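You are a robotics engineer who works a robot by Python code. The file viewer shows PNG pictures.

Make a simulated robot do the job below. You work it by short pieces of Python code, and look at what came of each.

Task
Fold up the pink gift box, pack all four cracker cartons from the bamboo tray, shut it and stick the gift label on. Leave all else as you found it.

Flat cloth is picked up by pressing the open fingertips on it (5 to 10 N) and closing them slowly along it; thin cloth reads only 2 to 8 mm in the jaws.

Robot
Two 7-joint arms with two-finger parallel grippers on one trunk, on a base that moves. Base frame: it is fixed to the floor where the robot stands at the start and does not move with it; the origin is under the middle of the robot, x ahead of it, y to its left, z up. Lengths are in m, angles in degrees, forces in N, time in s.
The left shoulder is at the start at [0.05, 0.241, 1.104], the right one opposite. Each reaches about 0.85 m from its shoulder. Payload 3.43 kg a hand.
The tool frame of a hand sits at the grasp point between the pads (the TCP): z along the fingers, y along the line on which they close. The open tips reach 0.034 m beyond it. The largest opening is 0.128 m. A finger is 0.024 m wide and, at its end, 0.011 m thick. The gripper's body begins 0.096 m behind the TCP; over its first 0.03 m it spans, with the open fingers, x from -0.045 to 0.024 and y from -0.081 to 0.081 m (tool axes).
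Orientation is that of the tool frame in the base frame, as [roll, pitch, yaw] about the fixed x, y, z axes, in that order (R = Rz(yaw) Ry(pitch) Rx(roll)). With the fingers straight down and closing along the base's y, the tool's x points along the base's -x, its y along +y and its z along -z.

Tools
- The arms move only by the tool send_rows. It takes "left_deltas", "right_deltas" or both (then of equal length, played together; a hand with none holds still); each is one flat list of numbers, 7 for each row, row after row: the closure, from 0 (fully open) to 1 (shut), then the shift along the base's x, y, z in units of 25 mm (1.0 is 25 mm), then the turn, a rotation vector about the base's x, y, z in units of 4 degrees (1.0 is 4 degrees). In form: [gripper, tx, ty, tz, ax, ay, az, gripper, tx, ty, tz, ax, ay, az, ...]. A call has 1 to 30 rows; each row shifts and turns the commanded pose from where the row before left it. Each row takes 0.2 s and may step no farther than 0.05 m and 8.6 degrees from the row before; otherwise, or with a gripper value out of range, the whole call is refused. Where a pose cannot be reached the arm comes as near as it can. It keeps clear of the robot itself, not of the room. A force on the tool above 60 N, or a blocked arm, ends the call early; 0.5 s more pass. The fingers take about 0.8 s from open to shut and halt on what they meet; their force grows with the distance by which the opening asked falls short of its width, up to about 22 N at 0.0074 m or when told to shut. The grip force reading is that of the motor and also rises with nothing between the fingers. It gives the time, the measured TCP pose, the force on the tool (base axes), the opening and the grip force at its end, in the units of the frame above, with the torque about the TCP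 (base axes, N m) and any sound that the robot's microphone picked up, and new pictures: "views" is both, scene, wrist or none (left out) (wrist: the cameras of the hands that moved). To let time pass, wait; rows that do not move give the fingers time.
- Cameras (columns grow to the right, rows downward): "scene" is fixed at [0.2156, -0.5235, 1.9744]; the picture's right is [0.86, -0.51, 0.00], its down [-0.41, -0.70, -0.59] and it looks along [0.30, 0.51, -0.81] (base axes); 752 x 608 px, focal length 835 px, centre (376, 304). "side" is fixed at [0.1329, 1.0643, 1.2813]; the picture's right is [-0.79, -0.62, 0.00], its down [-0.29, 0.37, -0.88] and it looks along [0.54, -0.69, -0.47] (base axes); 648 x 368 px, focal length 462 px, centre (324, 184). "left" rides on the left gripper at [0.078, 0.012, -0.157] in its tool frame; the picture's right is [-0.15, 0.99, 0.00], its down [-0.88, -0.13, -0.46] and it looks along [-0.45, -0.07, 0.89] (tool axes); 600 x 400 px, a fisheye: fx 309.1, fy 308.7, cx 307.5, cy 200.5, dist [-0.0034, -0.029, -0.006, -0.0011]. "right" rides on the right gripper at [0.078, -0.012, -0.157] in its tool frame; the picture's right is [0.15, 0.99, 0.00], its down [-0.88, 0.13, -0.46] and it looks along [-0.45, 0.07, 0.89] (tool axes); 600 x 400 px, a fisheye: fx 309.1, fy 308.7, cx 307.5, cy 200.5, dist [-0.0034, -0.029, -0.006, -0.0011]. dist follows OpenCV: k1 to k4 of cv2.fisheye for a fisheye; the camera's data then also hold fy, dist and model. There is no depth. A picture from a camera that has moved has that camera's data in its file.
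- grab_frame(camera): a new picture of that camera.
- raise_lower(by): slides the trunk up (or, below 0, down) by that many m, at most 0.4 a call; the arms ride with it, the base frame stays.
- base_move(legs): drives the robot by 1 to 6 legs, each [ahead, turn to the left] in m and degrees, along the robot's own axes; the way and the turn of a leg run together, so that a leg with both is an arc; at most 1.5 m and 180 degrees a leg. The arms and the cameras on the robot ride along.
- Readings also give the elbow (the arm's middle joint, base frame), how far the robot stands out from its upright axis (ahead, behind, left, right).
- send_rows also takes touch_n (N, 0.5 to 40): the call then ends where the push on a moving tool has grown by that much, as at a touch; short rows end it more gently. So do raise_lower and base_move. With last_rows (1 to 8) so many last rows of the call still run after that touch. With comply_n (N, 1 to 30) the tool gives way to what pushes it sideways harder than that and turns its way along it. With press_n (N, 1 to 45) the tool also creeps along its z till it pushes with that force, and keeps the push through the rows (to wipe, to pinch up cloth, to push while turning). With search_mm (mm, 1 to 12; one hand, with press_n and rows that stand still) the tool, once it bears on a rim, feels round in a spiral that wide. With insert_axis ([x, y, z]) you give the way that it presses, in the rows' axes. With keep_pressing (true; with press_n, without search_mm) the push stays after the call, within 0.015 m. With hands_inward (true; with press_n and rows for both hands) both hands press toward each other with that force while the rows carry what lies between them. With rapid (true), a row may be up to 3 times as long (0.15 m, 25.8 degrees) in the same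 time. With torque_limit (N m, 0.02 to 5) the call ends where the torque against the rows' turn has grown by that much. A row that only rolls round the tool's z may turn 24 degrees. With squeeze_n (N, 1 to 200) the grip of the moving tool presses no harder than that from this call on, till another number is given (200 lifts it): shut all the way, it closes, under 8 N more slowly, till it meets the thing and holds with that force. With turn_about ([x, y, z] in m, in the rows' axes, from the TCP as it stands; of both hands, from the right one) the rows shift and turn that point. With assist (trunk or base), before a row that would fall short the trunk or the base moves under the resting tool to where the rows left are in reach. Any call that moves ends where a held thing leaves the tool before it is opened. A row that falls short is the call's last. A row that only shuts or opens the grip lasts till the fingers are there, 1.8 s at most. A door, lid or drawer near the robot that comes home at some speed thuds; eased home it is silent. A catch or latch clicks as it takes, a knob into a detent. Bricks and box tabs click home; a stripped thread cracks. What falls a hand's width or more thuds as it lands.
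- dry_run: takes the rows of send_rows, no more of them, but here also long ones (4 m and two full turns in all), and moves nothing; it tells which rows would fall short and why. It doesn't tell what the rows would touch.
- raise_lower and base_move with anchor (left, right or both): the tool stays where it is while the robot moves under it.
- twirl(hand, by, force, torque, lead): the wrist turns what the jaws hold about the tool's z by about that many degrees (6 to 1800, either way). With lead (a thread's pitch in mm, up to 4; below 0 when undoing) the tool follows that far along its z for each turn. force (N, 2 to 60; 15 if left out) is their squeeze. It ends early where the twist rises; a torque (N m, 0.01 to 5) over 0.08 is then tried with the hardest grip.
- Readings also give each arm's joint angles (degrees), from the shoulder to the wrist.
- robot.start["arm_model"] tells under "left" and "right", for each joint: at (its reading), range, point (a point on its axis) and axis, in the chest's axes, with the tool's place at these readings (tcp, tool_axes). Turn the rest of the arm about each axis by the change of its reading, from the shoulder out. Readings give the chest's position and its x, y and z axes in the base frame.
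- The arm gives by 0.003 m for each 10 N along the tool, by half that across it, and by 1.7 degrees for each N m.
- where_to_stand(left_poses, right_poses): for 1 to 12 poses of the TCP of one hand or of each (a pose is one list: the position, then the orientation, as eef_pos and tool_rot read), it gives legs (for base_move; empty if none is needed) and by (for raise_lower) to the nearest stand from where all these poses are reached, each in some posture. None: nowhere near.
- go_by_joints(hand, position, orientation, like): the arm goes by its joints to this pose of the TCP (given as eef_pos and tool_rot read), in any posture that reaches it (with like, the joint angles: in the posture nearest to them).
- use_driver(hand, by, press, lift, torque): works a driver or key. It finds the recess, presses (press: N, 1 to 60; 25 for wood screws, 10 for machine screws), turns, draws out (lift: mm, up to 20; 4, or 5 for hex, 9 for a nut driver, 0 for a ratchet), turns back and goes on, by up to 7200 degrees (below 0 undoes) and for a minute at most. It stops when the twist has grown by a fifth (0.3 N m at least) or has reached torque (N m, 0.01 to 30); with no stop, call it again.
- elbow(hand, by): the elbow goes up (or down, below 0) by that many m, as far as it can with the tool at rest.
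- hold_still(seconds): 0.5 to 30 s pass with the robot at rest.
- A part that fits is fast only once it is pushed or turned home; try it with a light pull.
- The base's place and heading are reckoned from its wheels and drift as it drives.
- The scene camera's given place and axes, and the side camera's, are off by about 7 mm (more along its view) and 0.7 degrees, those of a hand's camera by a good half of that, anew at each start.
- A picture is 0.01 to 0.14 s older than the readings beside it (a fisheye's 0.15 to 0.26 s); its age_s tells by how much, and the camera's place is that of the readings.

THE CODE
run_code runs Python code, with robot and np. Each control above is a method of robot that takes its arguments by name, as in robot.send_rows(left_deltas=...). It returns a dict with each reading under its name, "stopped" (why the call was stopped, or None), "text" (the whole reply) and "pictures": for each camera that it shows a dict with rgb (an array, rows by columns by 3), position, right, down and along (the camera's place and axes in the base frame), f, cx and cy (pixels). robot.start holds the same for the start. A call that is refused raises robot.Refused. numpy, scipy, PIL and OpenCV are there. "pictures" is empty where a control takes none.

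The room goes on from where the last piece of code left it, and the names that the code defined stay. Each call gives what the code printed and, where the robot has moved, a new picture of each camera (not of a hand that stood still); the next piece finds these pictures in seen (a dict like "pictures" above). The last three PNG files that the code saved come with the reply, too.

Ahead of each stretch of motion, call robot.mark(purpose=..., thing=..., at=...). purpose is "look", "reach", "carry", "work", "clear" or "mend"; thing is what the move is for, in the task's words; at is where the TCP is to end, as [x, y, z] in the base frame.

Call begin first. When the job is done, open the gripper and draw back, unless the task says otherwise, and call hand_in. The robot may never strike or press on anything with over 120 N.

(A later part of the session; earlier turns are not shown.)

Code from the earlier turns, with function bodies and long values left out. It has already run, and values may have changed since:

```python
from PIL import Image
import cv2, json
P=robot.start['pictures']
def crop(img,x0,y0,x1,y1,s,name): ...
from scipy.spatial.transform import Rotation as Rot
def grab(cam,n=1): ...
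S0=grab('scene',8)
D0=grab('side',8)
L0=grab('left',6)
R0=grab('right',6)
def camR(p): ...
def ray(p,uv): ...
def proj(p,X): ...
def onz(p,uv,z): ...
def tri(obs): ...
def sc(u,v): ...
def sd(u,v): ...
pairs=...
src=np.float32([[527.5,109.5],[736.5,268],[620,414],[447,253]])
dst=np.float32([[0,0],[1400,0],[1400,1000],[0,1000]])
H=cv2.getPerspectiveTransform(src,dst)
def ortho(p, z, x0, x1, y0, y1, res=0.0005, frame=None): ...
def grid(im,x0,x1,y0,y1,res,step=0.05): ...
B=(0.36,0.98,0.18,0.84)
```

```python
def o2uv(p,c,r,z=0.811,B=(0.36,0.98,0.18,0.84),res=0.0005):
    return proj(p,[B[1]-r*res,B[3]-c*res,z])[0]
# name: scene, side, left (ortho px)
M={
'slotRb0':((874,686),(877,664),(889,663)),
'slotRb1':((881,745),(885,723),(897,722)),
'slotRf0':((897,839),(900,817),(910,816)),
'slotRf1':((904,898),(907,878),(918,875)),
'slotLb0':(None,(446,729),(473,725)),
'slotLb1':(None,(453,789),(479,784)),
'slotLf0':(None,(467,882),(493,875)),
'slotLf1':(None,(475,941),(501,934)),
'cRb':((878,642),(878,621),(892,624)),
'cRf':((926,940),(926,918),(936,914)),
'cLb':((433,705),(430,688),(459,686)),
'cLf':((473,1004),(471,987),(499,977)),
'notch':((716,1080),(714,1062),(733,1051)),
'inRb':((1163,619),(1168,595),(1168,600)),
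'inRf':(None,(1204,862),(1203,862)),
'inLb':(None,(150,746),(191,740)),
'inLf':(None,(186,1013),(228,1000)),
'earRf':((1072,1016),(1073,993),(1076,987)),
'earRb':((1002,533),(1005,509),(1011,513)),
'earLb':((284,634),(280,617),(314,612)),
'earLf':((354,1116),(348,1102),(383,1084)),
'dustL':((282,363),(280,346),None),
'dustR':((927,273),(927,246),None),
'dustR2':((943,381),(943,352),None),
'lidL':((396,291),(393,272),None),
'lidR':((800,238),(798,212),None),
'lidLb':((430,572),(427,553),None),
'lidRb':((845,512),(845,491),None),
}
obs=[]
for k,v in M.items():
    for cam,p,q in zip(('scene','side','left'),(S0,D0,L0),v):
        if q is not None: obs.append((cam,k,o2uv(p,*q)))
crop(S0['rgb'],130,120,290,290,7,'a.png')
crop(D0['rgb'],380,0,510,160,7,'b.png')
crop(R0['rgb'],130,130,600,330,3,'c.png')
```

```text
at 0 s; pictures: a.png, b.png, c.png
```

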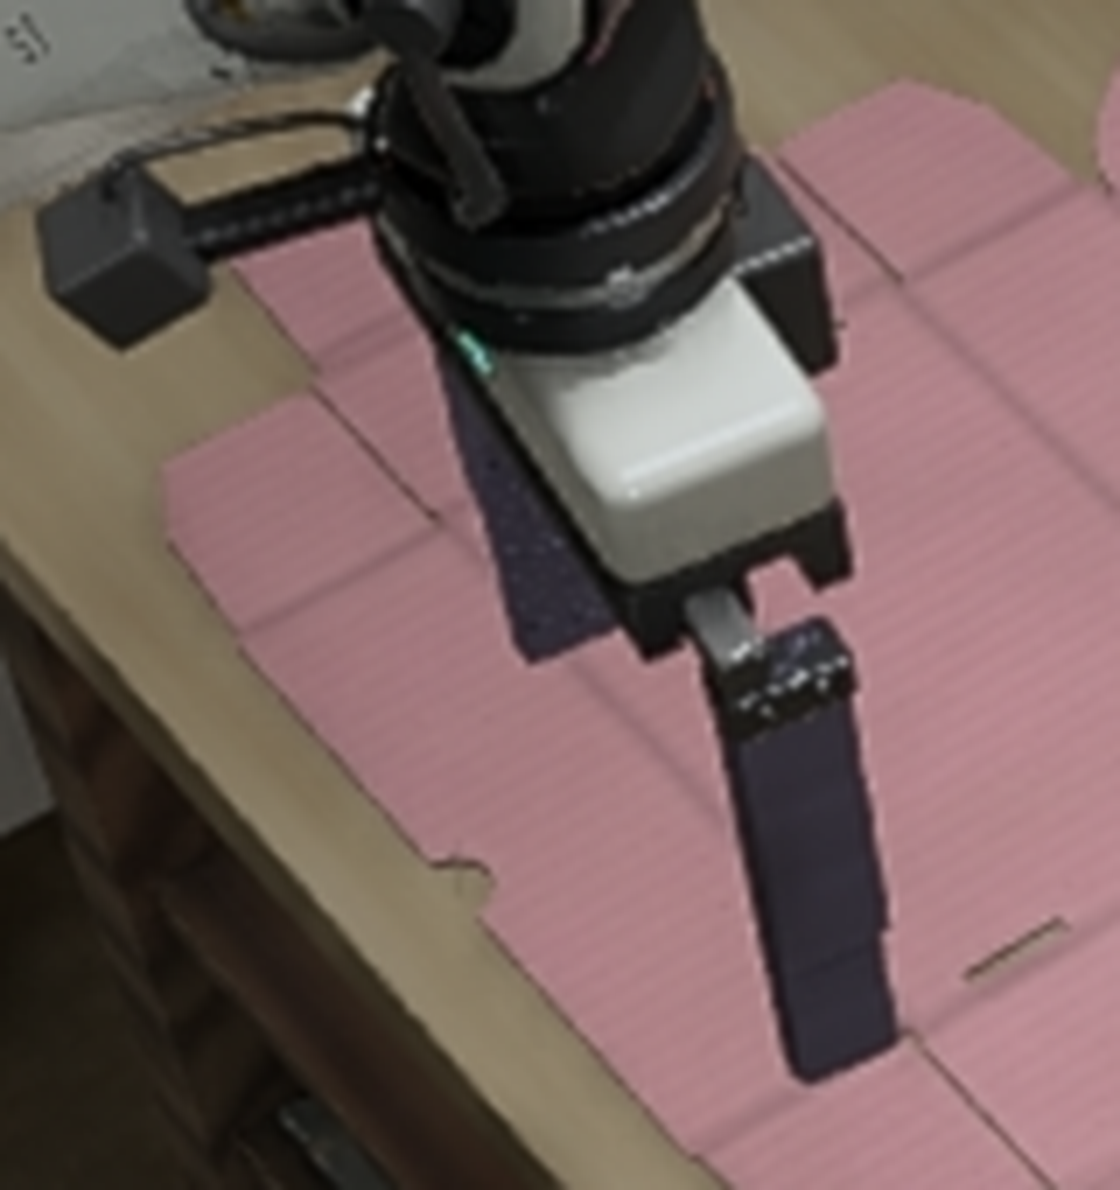

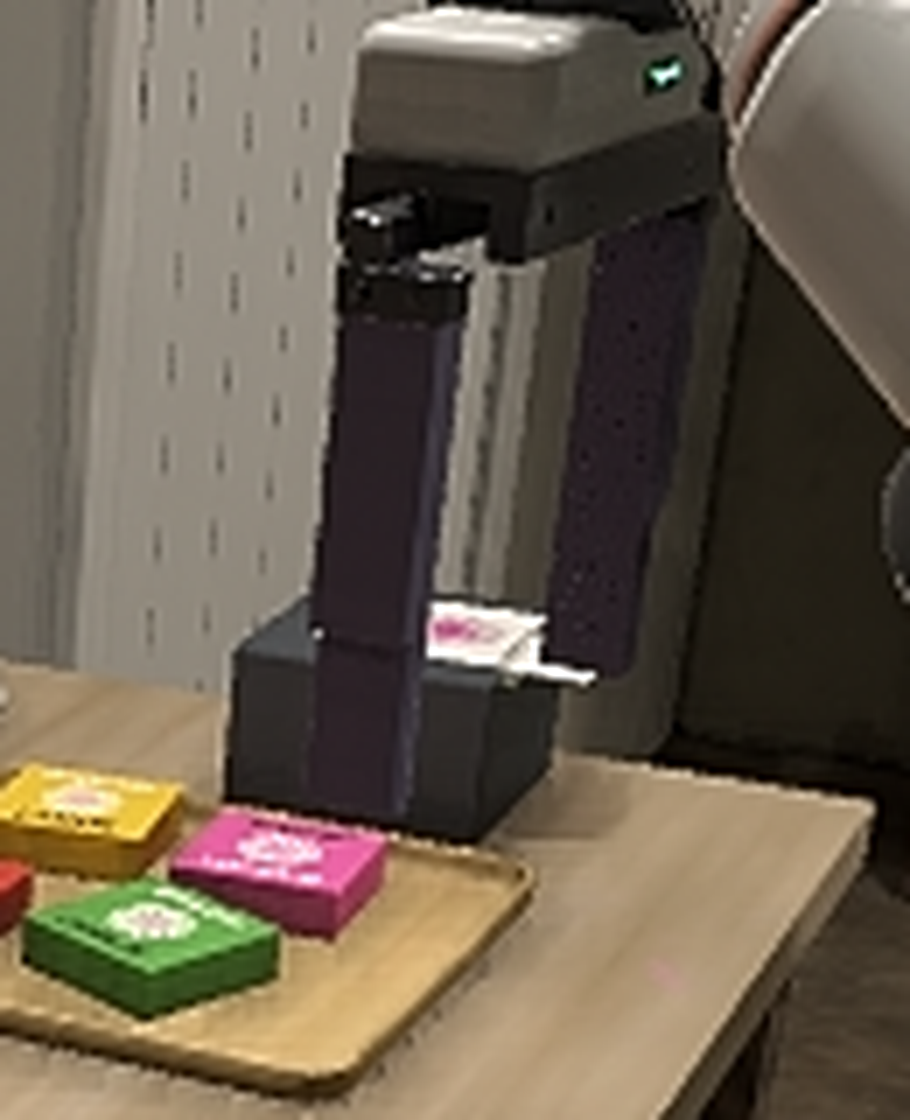

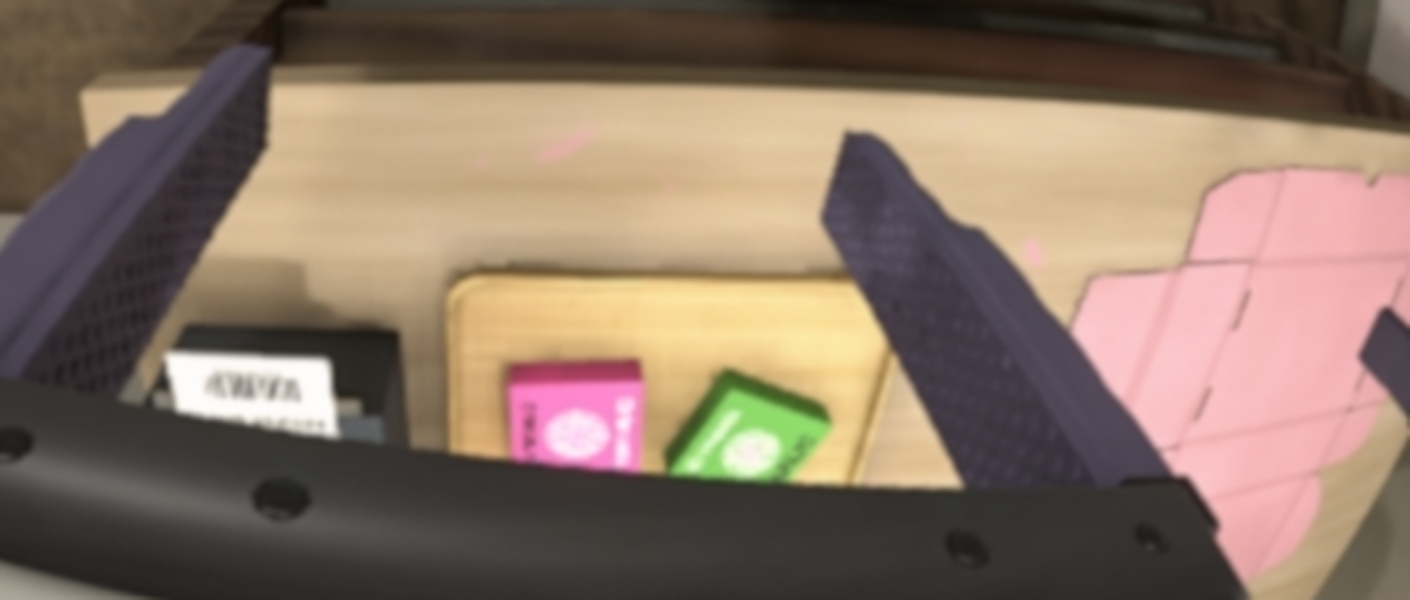

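```python
from scipy.optimize import least_squares
def cp(x0,y0,s): return lambda u,v:np.array([x0+(u+.5)/s-.5,y0+(v+.5)/s-.5])
a_=cp(130,120,7); b_=cp(380,0,7); c_=cp(130,130,3); t_=cp(350,280,4); l_=cp(260,60,4)
obs2=list(obs)+[
('scene','lab_fl',t_(490,757)),('side','lab_fl',b_(508,684)),('right','lab_fl',c_(331,357)),
('scene','lab_fr',t_(638,913)),('right','lab_fr',c_(166,352)),
('scene','pk_fl',t_(318,480)),('right','pk_fl',c_(642,380)),('side','pk_fl',b_(335,895)),
('scene','pk_fr',t_(432,592)),('right','pk_fr',c_(509,384)),('side','pk_fr',b_(388,838)),
('scene','pk_bl',t_(441,381)),('side','pk_bl',b_(172,868)),
('scene','gr_f',t_(250,391)),('right','gr_f',c_(724,391)),('side','gr_f',b_(280,928)),
('scene','gr_l',t_(209,254)),('right','gr_l',c_(831,424)),('side','gr_l',b_(148,980)),
('scene','gr_b',t_(368,223)),('side','gr_b',b_(24,920)),
('right','tabFR',c_(81,95)),('side','tabFR',b_(874,803)),
('right','inRf',c_(1093,277)),('right','cRf',c_(1254,262)),('right','slotRf0',c_(1236,330)),('right','slotRf1',c_(1249,292)),('right','slotRb1',c_(1211,388)),('right','slotRb0',c_(1197,420)),
]
def toolR(rpy): return Rot.from_euler('xyz',rpy,degrees=True).as_matrix()
st=robot.start
TL=(np.array(st['left_eef_pos']),toolR(st['left_tool_rot'])); TR=(np.array(st['right_eef_pos']),toolR(st['right_tool_rot']))
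def tp(T,x,y,z): return T[0]+T[1]@np.array([x,y,z])
known=[('left',tp(TL,.012,.064,.034),l_(582,381)),('left',tp(TL,-.012,.064,.034),l_(585,503)),
('right',tp(TR,.012,.064,.034),c_(846,132)),('right',tp(TR,-.012,.064,.034),c_(822,217)),('right',tp(TR,.012,-.064,.034),c_(270,47)),('right',tp(TR,-.012,-.064,.034),c_(268,146)),
('scene',tp(TL,.012,.064,.034),a_(527,663)),
]
C0={'scene':S0,'side':D0,'left':L0,'right':R0}
for c,X,uv in known: print(c,proj(C0[c],X)[0].round(1),uv.round(1))
for c,X in (('scene',tp(TL,.012,-.075,.034)),('scene',tp(TL,-.012,-.075,.034)),('scene',tp(TL,.012,-.064,.034))):
    print((proj(S0,X)[0]-[130,120]+.5)*7)
for X in [tp(TR,.012,.075,.034),tp(TR,-.012,.075,.034),tp(TR,.012,.064,.034),tp(TR,.012,-.064,.034),tp(TR,-.012,-.064,.034),tp(TR,.012,-.075,.034)]:
    print((proj(D0,X)[0]-[380,0]+.5)*7)
crop(L0['rgb'],0,150,300,350,4,'a.png')
crop(S0['rgb'],400,500,560,608,7,'b.png')
```

```text
left [400.8 144.6] [405.1 154.9]
left [401.8 177.8] [405.9 185.4]
right [402.5 171.3] [411.7 173.7]
right [393.7 201.8] [403.7 202. ]
right [215.9 145.1] [219.7 145.3]
right [214.8 177.8] [219.  178.3]
scene [210.4 218. ] [204.9 214.3]
[ 840.14610653 1116.9730225 ]
[ 943.43134497 1070.6888342 ]
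[ 817.31467998 1081.34539888]
[1008.03347505  539.59267425]
[932.813715   527.42114646]
[1018.85270238  532.45898735]
[1134.08762958  456.47852539]
[1063.73272861  446.27069674]
[1143.15757875  450.49822979]
at 0 s; pictures: a.png, b.png
```

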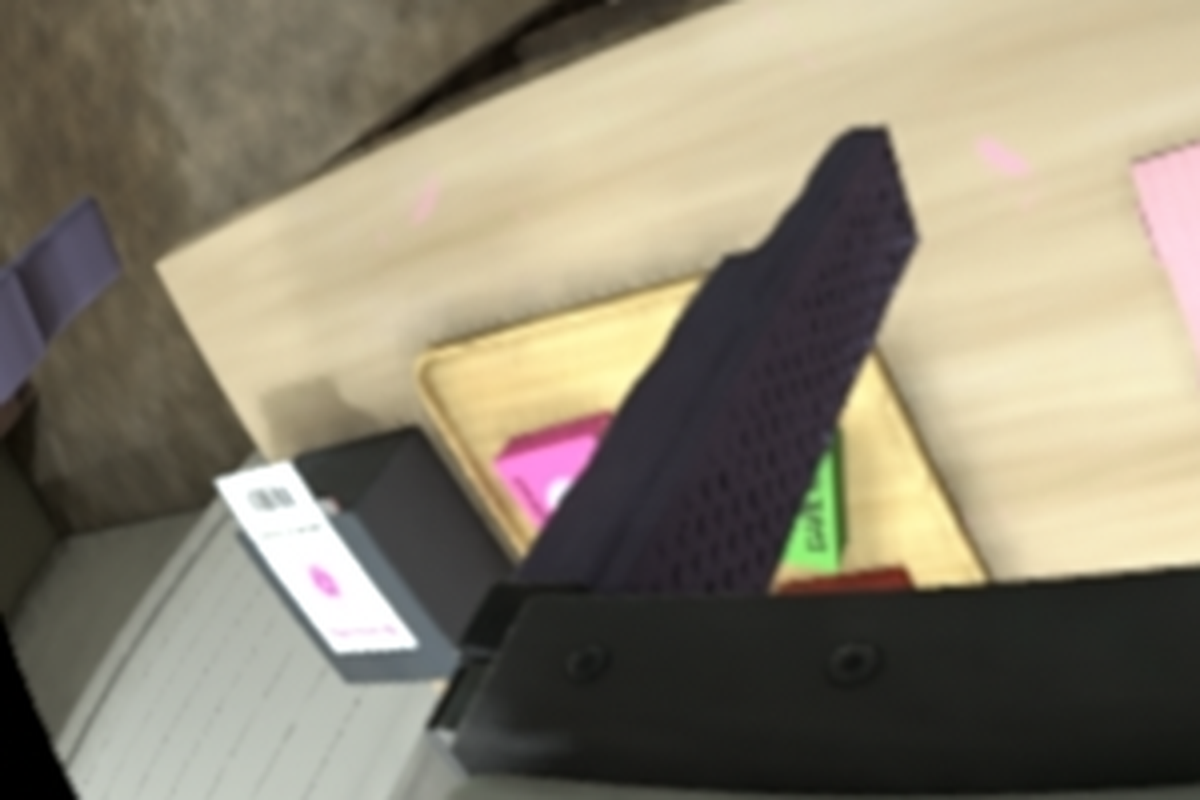

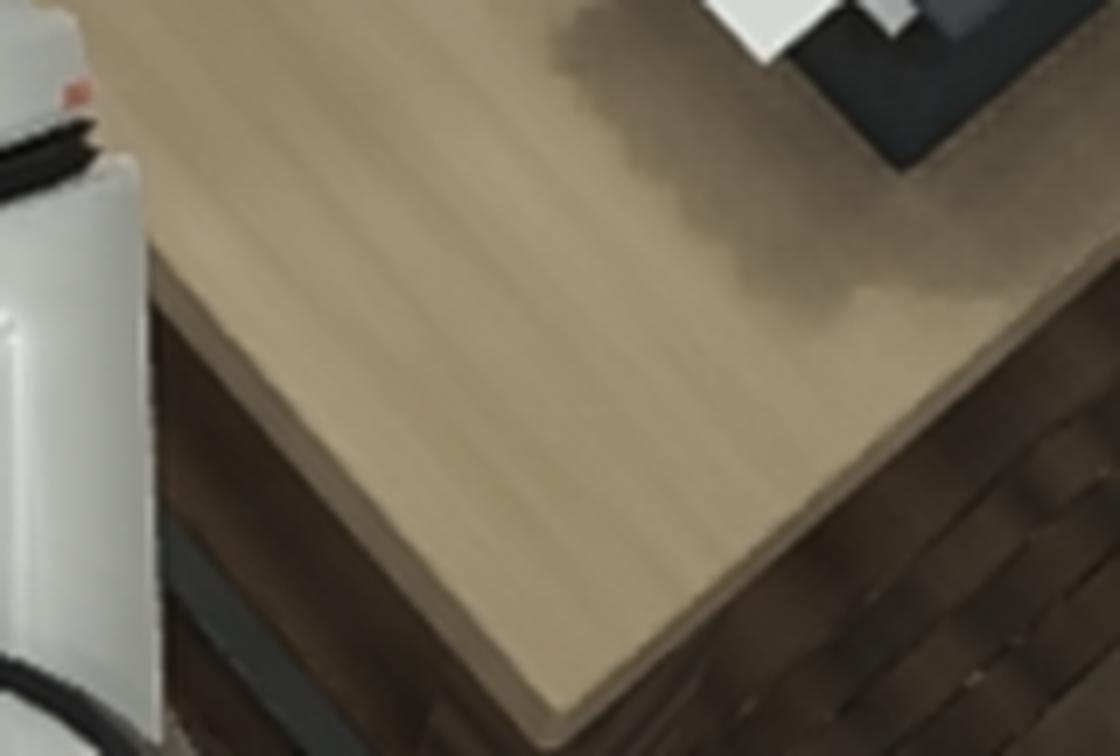

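```python
a2=cp(0,150,4); b2=cp(400,500,7)
obs3=list(obs2)+[('scene','tabFR',b2(556,716)),('left','tabFR',a2(157,262)),('left','lab_fr',a2(215,480)),('left','lab_fl',a2(290,460)),
('left','lab_br',a2(335,654)),('left','lab_bl',a2(418,648)),('scene','lab_br',t_(865,727)),('scene','lab_bl',t_(712,578)),('left','pk_fr',a2(496,460)),('left','gr_b',a2(838,570))]
# fingertip obs: (cam, hand, sx, sy, outer?, uv)
fob=[('left',TL,1,1,0,l_(582,381)),('left',TL,-1,1,0,l_(585,503)),('left',TL,1,-1,0,a2(887,125)),('left',TL,-1,-1,0,a2(918,240)),
('right',TR,1,1,0,c_(846,132)),('right',TR,-1,1,0,c_(822,217)),('right',TR,1,-1,0,c_(270,47)),('right',TR,-1,-1,0,c_(268,146)),
('scene',TL,1,1,0,a_(527,663)),('scene',TL,1,-1,1,a_(808,1086)),('scene',TL,-1,-1,1,a_(898,1040)),
('right',TL,1,-1,1,c_(1388,307)),('right',TL,-1,-1,1,c_(1360,352)),('left',TR,1,1,1,a2(92,197)),('left',TR,-1,1,1,a2(122,268)),
('side',TL,1,1,1,b_(392,820)),('side',TL,-1,1,1,b_(305,800)),('side',TL,1,-1,0,b_(612,680))]
cams=['scene','side','left','right']
def adj(p,d):
    q=dict(p); Rm=Rot.from_rotvec(d[3:6]).as_matrix()@camR(p)   # correction in camera axes
    q['position']=p['position']+camR(p).T@d[:3]
    q['right'],q['down'],q['along']=Rm
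    return q
names=sorted({k for c,k,u in obs3})
X0=np.array([tri([(C0[c],u) for c,k,u in obs3 if k==n])[0] for n in names])
flat=['slotRb0','slotRb1','slotRf0','slotRf1','slotLb0','slotLb1','slotLf0','slotLf1','cRb','cRf','cLb','cLf']
def res(x):
    cs={c:adj(C0[c],x[6*i:6*i+6]) for i,c in enumerate(cams)}
    hw,hy,hz,th,zb=x[24:29]; X=x[29:].reshape(-1,3); r=[]
    for c,k,u in obs3: r+=list((proj(cs[c],X[names.index(k)])[0]-u)/0.5)
    for c,T,sx,sy,o,u in fob: r+=list((proj(cs[c],tp(T,sx*hw,sy*(hy+o*th),hz))[0]-u)/1.0)
    for i,c in enumerate(cams):
        s=1 if i<2 else .55
        r+=list(x[6*i:6*i+3]/(np.array([.004,.004,.007])*s))+list(x[6*i+3:6*i+6]/np.radians(.45*s))
    r+=[(hw-.012)/.001,(hy-.064)/.002,(hz-.034)/.001,(th-.008)/.003]
    r+=[(X[names.index(k),2]-zb)/0.0005 for k in flat]
    return np.array(r)
x0=np.r_[np.zeros(24),.012,.064,.034,.008,.805,X0.ravel()]
sol=least_squares(res,x0,loss='soft_l1',f_scale=2)
x=sol.x; np.set_printoptions(suppress=True,precision=4,linewidth=150)
CAL={c:x[6*i:6*i+6] for i,c in enumerate(cams)}
for c in cams: print(c,CAL[c][:3]*1000,np.degrees(CAL[c][3:]))
print(x[24:29]); PT=dict(zip(names,x[29:].reshape(-1,3)))
for n in names: print(n,PT[n])
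r=res(x); print(np.round(r[2*len(obs3):2*len(obs3)+2*len(fob)].reshape(-1,2),1).tolist()); print(np.sqrt(np.mean(r[:2*len(obs3)]**2))*.5)
```

```text
scene [  1.2262   1.3018 -17.7304] [ 0.2334 -0.4777  0.0788]
side [ 4.1138  0.139  -0.7034] [ 0.3634 -0.0008 -0.2854]
left [-5.4259 -4.4072 -8.0094] [-0.237  -0.1112 -0.0287]
right [-4.4966 -0.4154  2.9885] [-0.1137  0.0637 -0.0624]
[0.0114 0.0648 0.034  0.0093 0.8014]
cLb [0.6377 0.6194 0.8013]
cLf [0.4863 0.5989 0.8013]
cRb [0.6694 0.3945 0.8013]
cRf [0.5188 0.3713 0.8014]
dustL [0.8118 0.6949 0.8015]
dustR [0.858  0.3701 0.8011]
dustR2 [0.8035 0.3624 0.801 ]
earLb [0.6751 0.6947 0.8009]
earLf [0.43   0.6601 0.7999]
earRb [0.7252 0.3322 0.8016]
earRf [0.4806 0.2984 0.8008]
gr_b [0.7111 0.0705 0.8212]
gr_f [0.6263 0.0242 0.8236]
gr_l [0.6459 0.0909 0.8202]
inLb [0.6103 0.7603 0.8003]
inLf [0.475  0.7419 0.7997]
inRb [0.6812 0.2509 0.8011]
inRf [0.5455 0.2332 0.8016]
lab_bl [ 0.7112 -0.155   0.8758]
lab_br [ 0.7223 -0.2318  0.8761]
lab_fl [ 0.6001 -0.17    0.8703]
lab_fr [ 0.6097 -0.2463  0.8727]
lidL [0.8486 0.6378 0.8013]
lidLb [0.706  0.6209 0.8012]
lidR [0.876  0.4344 0.801 ]
lidRb [0.7358 0.4111 0.8013]
notch [0.4477 0.477  0.8009]
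pk_bl [ 0.6936 -0.0092  0.822 ]
pk_fl [ 0.6269 -0.0211  0.8213]
pk_fr [ 0.6379 -0.0863  0.822 ]
slotLb0 [0.6167 0.6118 0.8014]
slotLb1 [0.5861 0.6085 0.8015]
slotLf0 [0.5391 0.6015 0.8015]
slotLf1 [0.5088 0.5976 0.8015]
slotRb0 [0.6472 0.3961 0.8016]
slotRb1 [0.6175 0.392  0.8016]
slotRf0 [0.5695 0.385  0.8016]
slotRf1 [0.5395 0.3809 0.8014]
tabFR [ 0.5201 -0.3165  0.7966]
[[0.5, 0.3], [0.3, -0.2], [-0.7, -0.2], [-0.3, -0.7], [-0.6, -0.6], [-1.3, 0.3], [0.4, 0.8], [-0.1, -0.5], [-0.1, -0.3], [-1.5, -0.4], [-0.5, 0.0], [-1.2, -0.8], [-0.1, 1.4], [0.5, -0.2], [0.2, 0.2], [-0.1, -0.4], [0.1, -0.4], [1.2, -0.7]]
0.7515327882232619
at 0 s; pictures: none, as the robot has not moved
```

```python
def cal(p,c): return adj(p,CAL[c])
S=cal(S0,'scene'); D=cal(D0,'side'); Lc=cal(L0,'left'); Rc=cal(R0,'right')
O=np.mean([PT[k] for k in('cLb','cLf','cRb','cRf')],0)
vv=(PT['cLb']+PT['cLf']-PT['cRb']-PT['cRf'])+(PT['inLb']+PT['inLf']-PT['inRb']-PT['inRf'])
yaw=np.arctan2(-vv[0],vv[1]); print(O,np.degrees(yaw))
def Rz(a): return Rot.from_euler('z',a).as_matrix()
def toB(X): return (np.array(X)-O)@Rz(yaw)
for n in names: print(n,toB(PT[n]))
print('wheel scene',onz(S,[[195,572],[186,600],[130,537],[175,527]],0.08))
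print('wheels left cam',onz(Lc,[[140,38],[118,25],[165,22],[230,10]],0.05))
print('wheel right cam',onz(Rc,[[415,18],[440,12],[392,8]],0.05))
print('wheels side',onz(D,[[572,310],[580,295],[546,362],[560,338]],0.08))
print('bin floor',onz(S,[[76,267],[135,237]],0.0))
print('table corners',onz(S,[[104,165],[333,52],[735,375],[479,602]],0.80),onz(D,[[38,247],[504,114]],0.8))
crop(S0['rgb'],0,0,300,300,4,'a.png'); crop(S0['rgb'],0,330,300,608,4,'b.png'); crop(D0['rgb'],60,200,648,368,2,'c.png')
```

```text
[0.5781 0.496  0.8013] 7.958474408919498
cLb [ 0.0762  0.1139 -0.    ]
cLf [-0.0767  0.1146 -0.    ]
cRb [ 0.0764 -0.1132  0.    ]
cRf [-0.0759 -0.1153  0.    ]
dustL [0.2591 0.1646 0.0001]
dustR [ 0.2598 -0.1635 -0.0002]
dustR2 [ 0.2048 -0.1635 -0.0003]
earLb [ 0.1236  0.1833 -0.0004]
earLf [-0.1239  0.183  -0.0014]
earRb [ 0.1231 -0.1827  0.0003]
earRf [-0.1239 -0.1823 -0.0006]
gr_b [ 0.0729 -0.4399  0.0199]
gr_f [-0.0176 -0.4739  0.0223]
gr_l [ 0.0111 -0.4106  0.0189]
inLb [ 0.0686  0.2573 -0.001 ]
inLf [-0.068   0.2578 -0.0016]
inRb [ 0.0682 -0.257  -0.0002]
inRf [-0.0686 -0.2557  0.0003]
lab_bl [ 0.0417 -0.6632  0.0745]
lab_br [ 0.0421 -0.7408  0.0747]
lab_fl [-0.0704 -0.6627  0.069 ]
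lab_fr [-0.0714 -0.7395  0.0714]
lidL [ 0.2876  0.103  -0.    ]
lidLb [ 0.144   0.106  -0.0002]
lidR [ 0.2866 -0.1023 -0.0003]
lidRb [ 0.1444 -0.106  -0.0001]
notch [-0.1318 -0.0008 -0.0004]
pk_bl [ 0.0445 -0.5163  0.0207]
pk_fl [-0.0232 -0.5189  0.02  ]
pk_fr [-0.0213 -0.585   0.0207]
slotLb0 [0.0543 0.1093 0.0001]
slotLb1 [0.0236 0.1103 0.0002]
slotLf0 [-0.024   0.1098  0.0002]
slotLf1 [-0.0545  0.1102  0.0001]
slotRb0 [ 0.0546 -0.1086  0.0003]
slotRb1 [ 0.0247 -0.1085  0.0002]
slotRf0 [-0.0238 -0.1087  0.0002]
slotRf1 [-0.0541 -0.1087  0.0001]
tabFR [-0.1699 -0.7967 -0.0047]
wheel scene [[0.1864 0.2012 0.08  ]
 [0.1437 0.1536 0.08  ]
 [0.0892 0.3545 0.08  ]
 [0.189  0.3233 0.08  ]]
wheels left cam [[ 0.1313 -0.339   0.05  ]
 [ 0.0307 -0.4387  0.05  ]
 [ 0.1043 -0.2158  0.05  ]
 [ 0.1353  0.0476  0.05  ]]
wheel right cam [[0.1279 0.2486 0.05  ]
 [0.0706 0.3443 0.05  ]
 [0.1133 0.1558 0.05  ]]
wheels side [[ 0.1974 -0.47    0.08  ]
 [ 0.1929 -0.573   0.08  ]
 [ 0.2061 -0.1719  0.08  ]
 [ 0.197  -0.3042  0.08  ]]
bin floor [[0.2508 1.2664 0.    ]
 [0.4475 1.2878 0.    ]]
table corners [[ 0.3684  0.7623  0.8   ]
 [ 0.9328  0.8411  0.8   ]
 [ 1.0962 -0.232   0.8   ]
 [ 0.5186 -0.3174  0.8   ]] [[ 0.931   0.8538  0.8   ]
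 [ 0.5187 -0.3104  0.8   ]]
at 0 s; pictures: a.png, b.png, c.png
```

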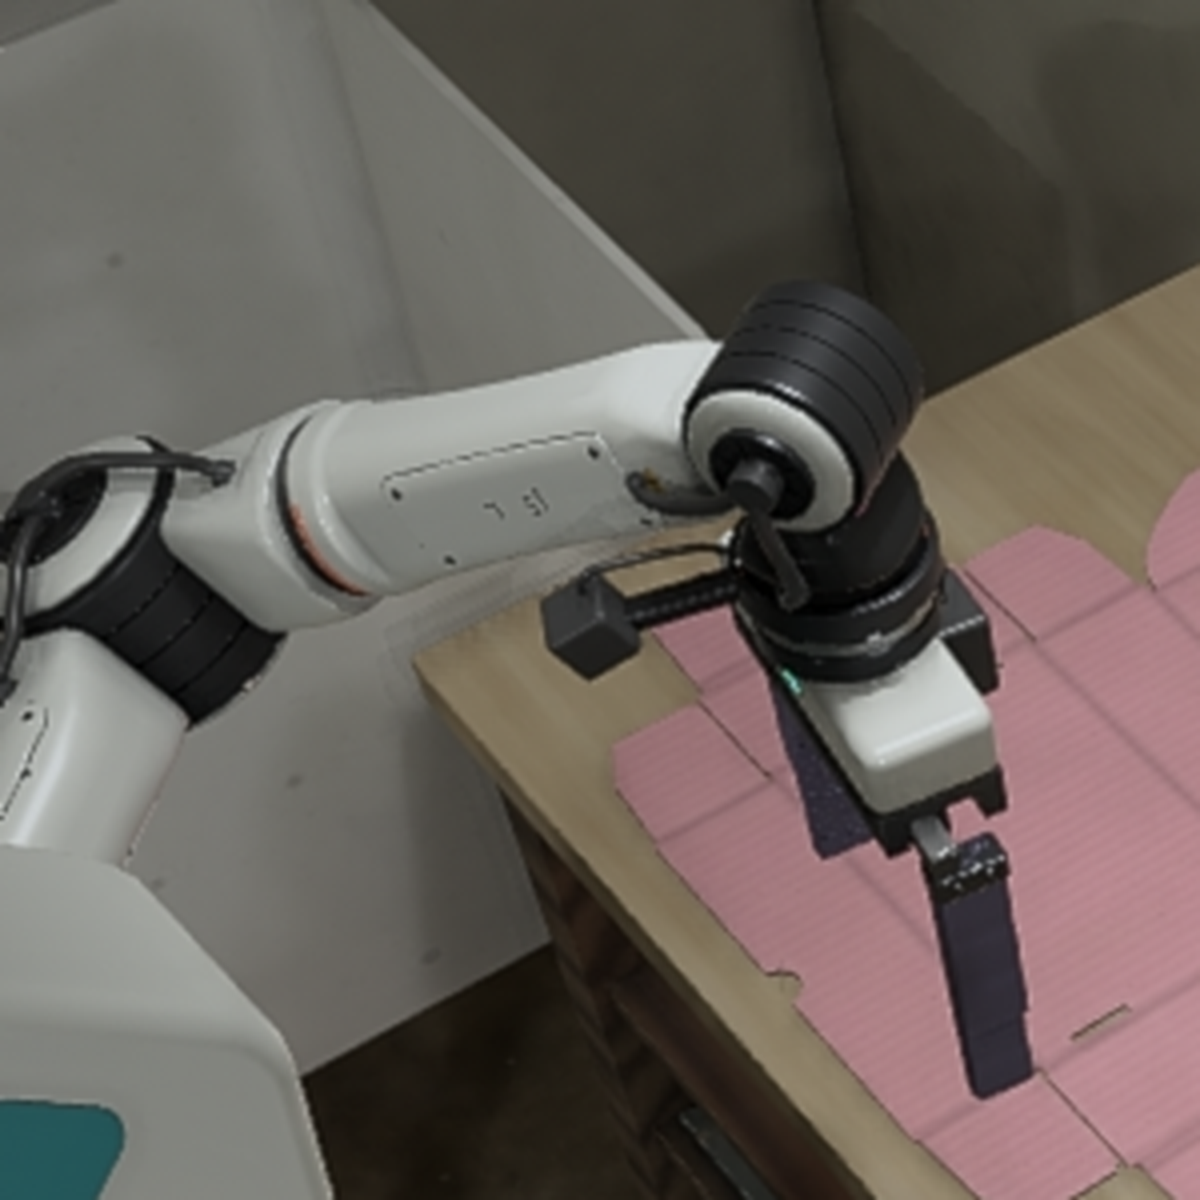

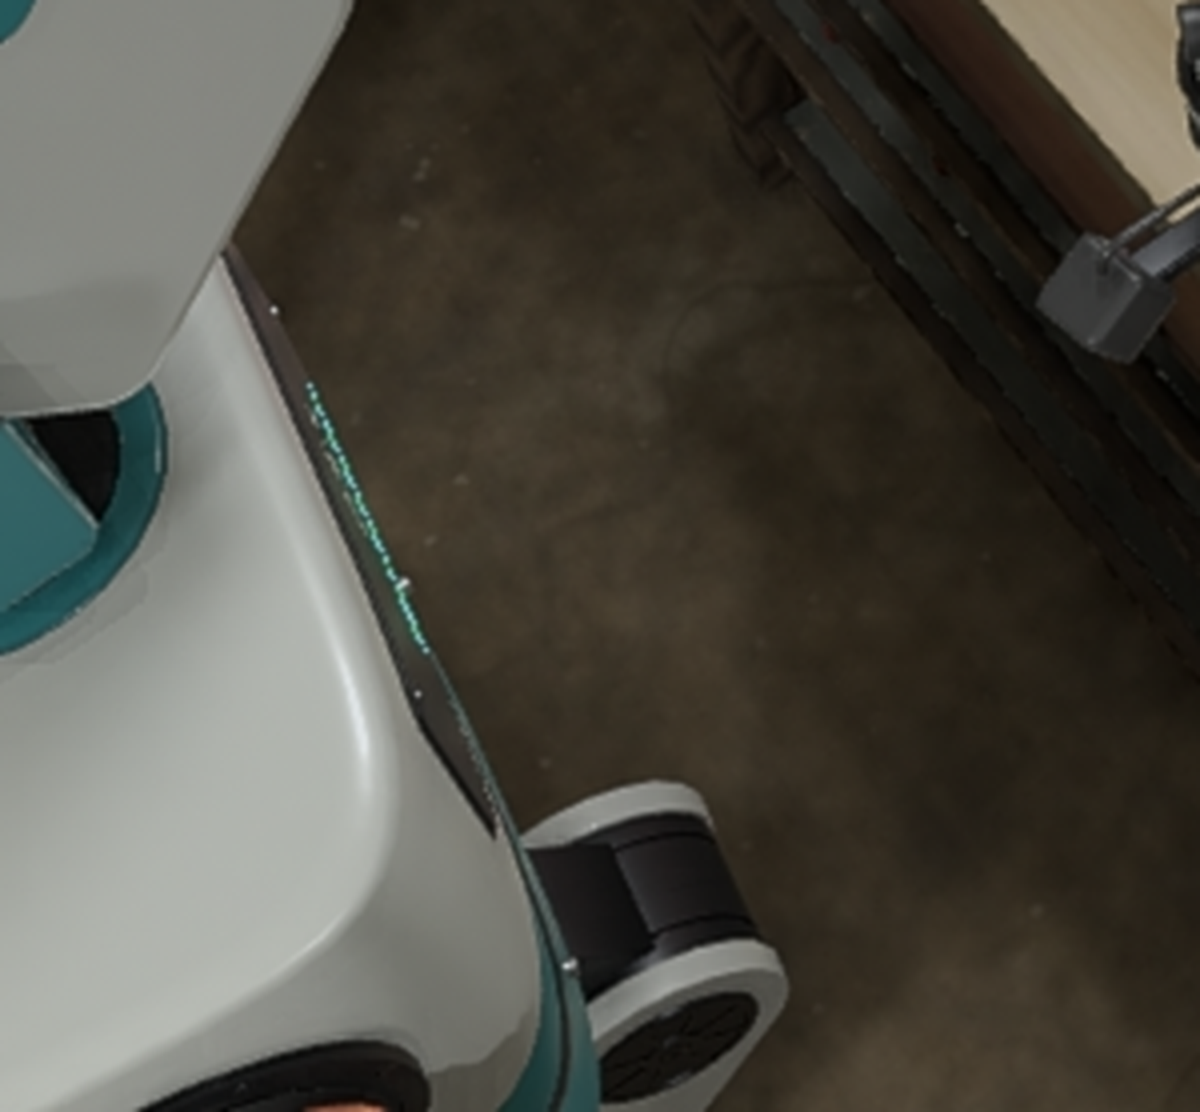

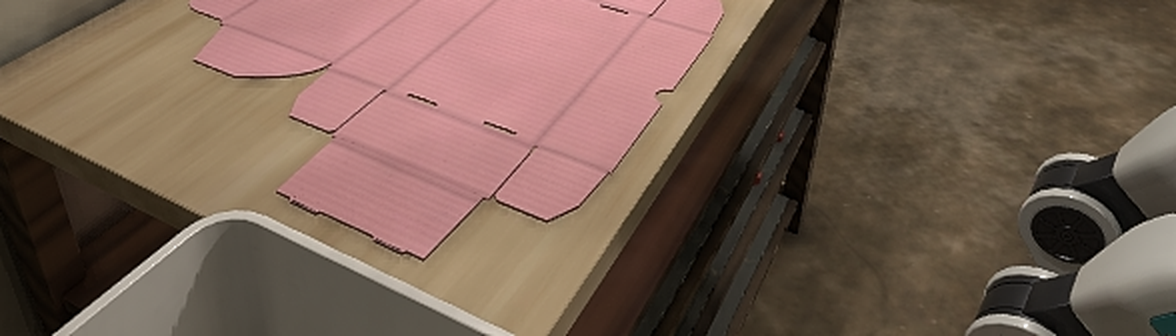

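```python
print('knee R',tri([(S,(165,560)),(D,(594,298)),(Lc,(142,12))]))
print('knee L',tri([(D,(575,352)),(Rc,(415,2)),(Lc,(230,-8))]))
# bin rim: intersect scene plane of far rim with side rays
def plane(p,a,b):
    d=ray(p,[a,b]); n=np.cross(d[0],d[1]); return n/np.linalg.norm(n),p['position']
n,p0=plane(S,(92,2),(174,82))
for uv in[(150,314),(120,342),(90,366)]:
    d=ray(D,uv)[0]; t=n@(p0-D['position'])/(n@d); print(D['position']+t*d)
for z in (0.85,0.9,0.95,1.0):
    print(z,onz(D,[(182,306),(250,337),(310,365),(90,366)],z)[:,:2].round(3).tolist(), onz(Rc,[(520,45),(590,60)],z)[:,:2].round(3).tolist())
crop(R0['rgb'],360,0,600,200,5,'a.png'); crop(L0['rgb'],400,0,600,200,5,'b.png')
```

```text
knee R (array([0.1605, 0.0241, 0.5729]), [array([ 9.4, 15.2]), array([ -3.7, -19.2]), array([ 22.7, -16.1])])
knee L (array([0.1523, 0.126 , 0.4264]), [array([-7.6,  0.7]), array([ 1.7, -1.7]), array([-4.3, -2. ])])
[0.562  0.8612 0.8683]
[0.5607 0.9046 0.8581]
[0.5543 0.9444 0.8592]
0.85 [[0.56, 0.818], [0.451, 0.8], [0.367, 0.787], [0.564, 0.942]] [[0.266, 0.145], [0.211, 0.319]]
0.9 [[0.511, 0.846], [0.414, 0.831], [0.339, 0.819], [0.513, 0.956]] [[0.279, 0.107], [0.232, 0.255]]
0.95 [[0.461, 0.875], [0.376, 0.861], [0.312, 0.851], [0.463, 0.97]] [[0.292, 0.069], [0.252, 0.192]]
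1.0 [[0.411, 0.903], [0.339, 0.891], [0.284, 0.883], [0.413, 0.984]] [[0.304, 0.031], [0.273, 0.128]]
at 0 s; pictures: a.png, b.png
```

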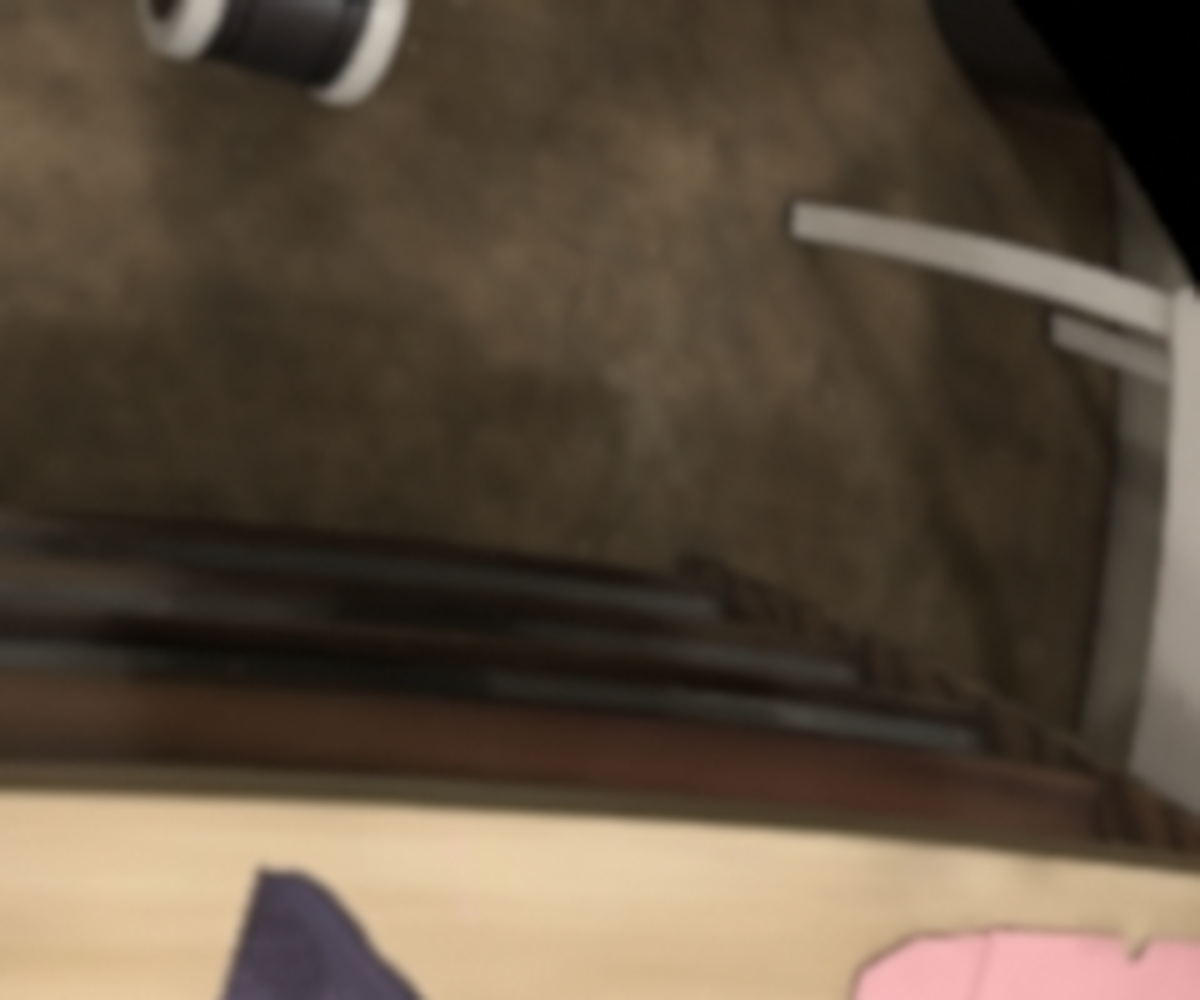

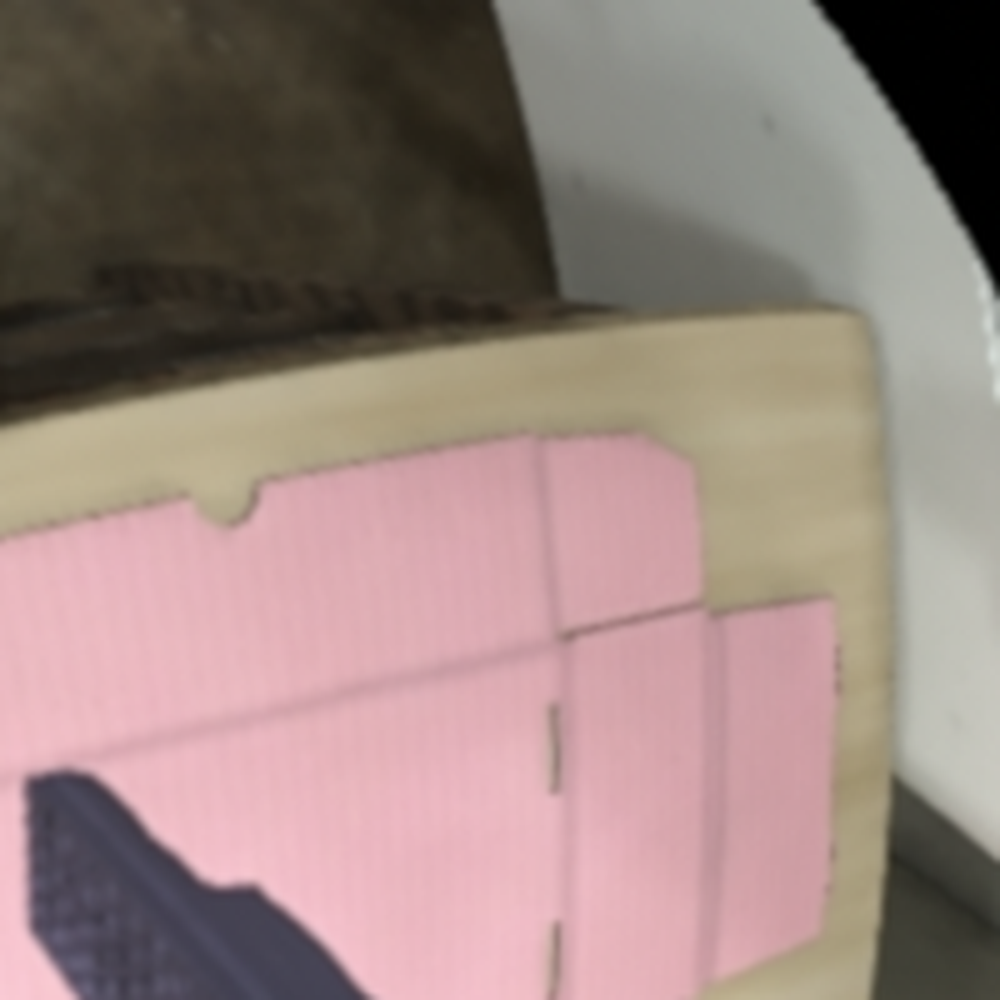

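```python
print('sink legs',onz(Rc,[(519,44),(571,66)],0.0), toB(onz(Rc,[(519,44),(571,66)],0.0)))
print('table leg',toB(onz(Rc,[(498,112)],0.0)),toB(onz(S,[(195,377)],0.0)))
print('feet px',proj(Lc,[[0.15,0.12,0.03],[0.25,0.12,0.03],[0.15,-0.12,0.03]]),proj(Rc,[[0.15,0.12,0.03],[0.25,0.12,0.03],[0.15,-0.12,0.03],[0.25,-0.12,0.03]]))
AM=robot.start['arm_model']
def fk(h,q):
    m=AM[h]; Rm=np.eye(3); t=np.zeros(3); pts=[]
    for i in range(7):
        a=np.array(m['axis'][i]); a=a/np.linalg.norm(a); p=np.array(m['point'][i])
        pts.append(Rm@p+t)
        Ri=Rot.from_rotvec(a*np.radians(q[i]-m['at'][i])).as_matrix()
        t=t+Rm@(p-Ri@p); Rm=Rm@Ri
    return Rm@np.array(m['tcp'])+t, Rm@np.array(m['tool_axes']).T, np.array(pts)
def ik(h,p,Rt,q0=None):
    m=AM[h]; lo,hi=np.array(m['range']).T; q0=np.array(m['at'] if q0 is None else q0); q0=np.clip(q0,lo+.6,hi-.6)
    def f(q):
        a,b,_=fk(h,q); return np.r_[(a-p)*1000,Rot.from_matrix(b@Rt.T).as_rotvec()*300,(q-q0)*0.01]
    s=least_squares(f,q0,bounds=(lo+.5,hi-.5)); r=f(s.x)
    return s.x,np.linalg.norm(r[:3]),np.linalg.norm(r[3:6])/300*57.3
RD=np.diag([-1.,1,-1])
def Rx(a): return Rot.from_euler('x',a,degrees=True).as_matrix()
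def Ry(a): return Rot.from_euler('y',a,degrees=True).as_matrix()
def Rzd(a): return Rot.from_euler('z',a,degrees=True).as_matrix()
# pitch>0: fingers point forward; roll>0: fingers point to the left
def ori(pitch=0,roll=0,spin=0,head=0): return Rzd(head)@Rx(roll)@Ry(-pitch)@Rzd(spin)@RD
stand=np.array([-0.465,-0.05,0.3037])
for h,p,o in [('right',(-0.157,-0.02,0.034),ori()),('right',(-0.08,-0.02,0.07),ori(25)),('right',(0.215,-0.11,0.034),ori(15)),('right',(0,-0.2,0.034),ori()),('right',(0.105,-0.56,0.04),ori()),('right',(0.0,-0.09,0.05),ori()),
   ('left',(0,0.05,0.036),ori()),('left',(0,0.05,0.036),ori(spin=-90)),('left',(0,0.2,0.034),ori()),('right',(-0.09,-0.70,0.07),ori(90,0,0)@Rzd(90)),('right',(-0.09,-0.70,0.07),ori(90,0,0)@Rzd(-90))]:
    q,e,a=ik(h,np.array(p)-stand,o); print(h,p,q.round(0),round(e,1),round(a,1),'elbow',(fk(h,q)[2][3]+stand).round(2))
```

```text
sink legs [[ 0.0477  0.7855  0.    ]
 [-0.009   1.1966  0.    ]] [[-0.4851  0.3601 -0.8013]
 [-0.4844  0.7751 -0.8013]]
table leg [[-0.1449  0.2683 -0.8013]] [[-0.141   0.2541 -0.8013]]
feet px [[250.7246   9.8673]
 [254.8544  34.4183]
 [190.4985  25.4797]] [[379.8794  15.2049]
 [375.6663  39.8523]
 [314.9938   3.0021]
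 [310.9291  28.1372]]
right (-0.157, -0.02, 0.034) [  76.    8.  -85.  112. -101.   98.  -78.] 0.0 0.0 elbow [-0.11 -0.32  0.23]
right (-0.08, -0.02, 0.07) [  83.    7.  -88.  115. -120.  101.  -76.] 0.0 0.0 elbow [-0.11 -0.31  0.26]
right (0.215, -0.11, 0.034) [  85.   -2.  -87.   31. -104.   75. -145.] 0.0 0.0 elbow [-0.11 -0.26  0.28]
right (0, -0.2, 0.034) [  78.   36.  -80.   99.  -99.   94. -118.] 0.0 0.0 elbow [-0.16 -0.46  0.25]
right (0.105, -0.56, 0.04) [  90.   55.  -97.   59.  -90.   83. -171.] 23.9 5.3 elbow [-0.22 -0.53  0.3 ]
right (0.0, -0.09, 0.05) [  81.   18.  -81.   89.  -99.   96. -109.] 0.0 0.0 elbow [-0.12 -0.37  0.26]
left (0, 0.05, 0.036) [  80.   28.  -83.   96.  -98.   93. -113.] 0.0 0.0 elbow [-0.14  0.32  0.26]
left (0, 0.05, 0.036) [ 118.   16. -133.  114.  -90.   50. -171.] 46.7 13.8 elbow [-0.14  0.26  0.43]
left (0, 0.2, 0.034) [  79.   51.  -82.  102.  -97.   91. -130.] 0.0 0.0 elbow [-0.21  0.42  0.27]
right (-0.09, -0.7, 0.07) [ -61.   57.   38.   84. -154.  -39.  -47.] 0.0 0.0 elbow [-0.55 -0.56  0.21]
right (-0.09, -0.7, 0.07) [  63.  114.  -91.   87. -163.  -29. -171.] 86.2 31.4 elbow [-0.51 -0.58  0.35]
at 0 s; pictures: none, as the robot has not moved
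```

```python
def fromB(X): return np.array(X)@Rz(yaw).T+O
im=S0['rgb'].copy()
for X in [(-0.25,0.57,0.25),(-0.25,0.8,0.25),(-0.25,0.45,0.25),(-0.4,0.45,0.25),(-0.25,0.8,0.06),(-0.53,0.31,0.06),(0.03,0.31,0.06),(0.03,0.82,0.06)]:
    print(X,proj(S,fromB(X)).round(0),proj(Lc,fromB(X)).round(0),proj(Rc,fromB(X)).round(0))
def drive(legs,p=(0,0,0)):
    x,y,h=p; out=[]
    for L,T in legs:
        for i in range(20):
            hm=np.radians(h+T/40); x+=L/20*np.cos(hm); y+=L/20*np.sin(hm); h+=T/20; out.append((x,y,h))
    return np.array(out)
for legs in ([[0,85],[0.27,0],[0.16,-77]],[[0.05,45],[0.1,35],[0.12,0],[0.18,-72]],[[0.0,72],[0.30,0],[0.10,-64]],[[-0.03,80],[0.28,0],[0.17,-72]]):
    tr=drive(legs); e=tr[-1]
    def ext(pt): return np.array([toB([*(t[:2]+(Rzd(t[2])@[*pt,0])[:2]),0.8])[:2] for t in tr])
    print(legs,toB([e[0],e[1],.8])[:2],e[2],'Lhand max v',ext((0.5,0.37))[:,1].max().round(3),'Rknee max u',ext((0.22,-0.17))[:,0].max().round(3),'Lknee max v',ext((0.22,0.17))[:,1].max().round(3))
```

```text
(-0.25, 0.57, 0.25) [[-41.   3.]] [[629.  80.]] [[661. 199.]]
(-0.25, 0.8, 0.25) [[-88. -52.]] [[623.  91.]] [[660. 199.]]
(-0.25, 0.45, 0.25) [[-14.  34.]] [[632.  72.]] [[662. 198.]]
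(-0.4, 0.45, 0.25) [[-97.  68.]] [[579.  21.]] [[653. 153.]]
(-0.25, 0.8, 0.06) [[-49.  30.]] [[632.  57.]] [[661. 177.]]
(-0.53, 0.31, 0.06) [[-92. 225.]] [[515. -88.]] [[638.  73.]]
(0.03, 0.31, 0.06) [[181.  94.]] [[598. 176.]] [[624. 256.]]
(0.03, 0.82, 0.06) [[ 66. -21.]] [[653. 142.]] [[652. 240.]]
[[0, 85], [0.27, 0], [0.16, -77]] [-0.4647 -0.0557] 8.000000000000012 Lhand max v 0.525 Rknee max u -0.239 Lknee max v 0.188
[[0.05, 45], [0.1, 35], [0.12, 0], [0.18, -72]] [-0.3637 -0.1055] 8.000000000000005 Lhand max v 0.468 Rknee max u -0.142 Lknee max v 0.134
[[0.0, 72], [0.3, 0], [0.1, -64]] [-0.4294 -0.0911] 7.999999999999971 Lhand max v 0.498 Rknee max u -0.195 Lknee max v 0.159
[[-0.03, 80], [0.28, 0], [0.17, -72]] [-0.4496 -0.0659] 8.000000000000005 Lhand max v 0.509 Rknee max u -0.227 Lknee max v 0.175
at 0 s; pictures: none, as the robot has not moved
```

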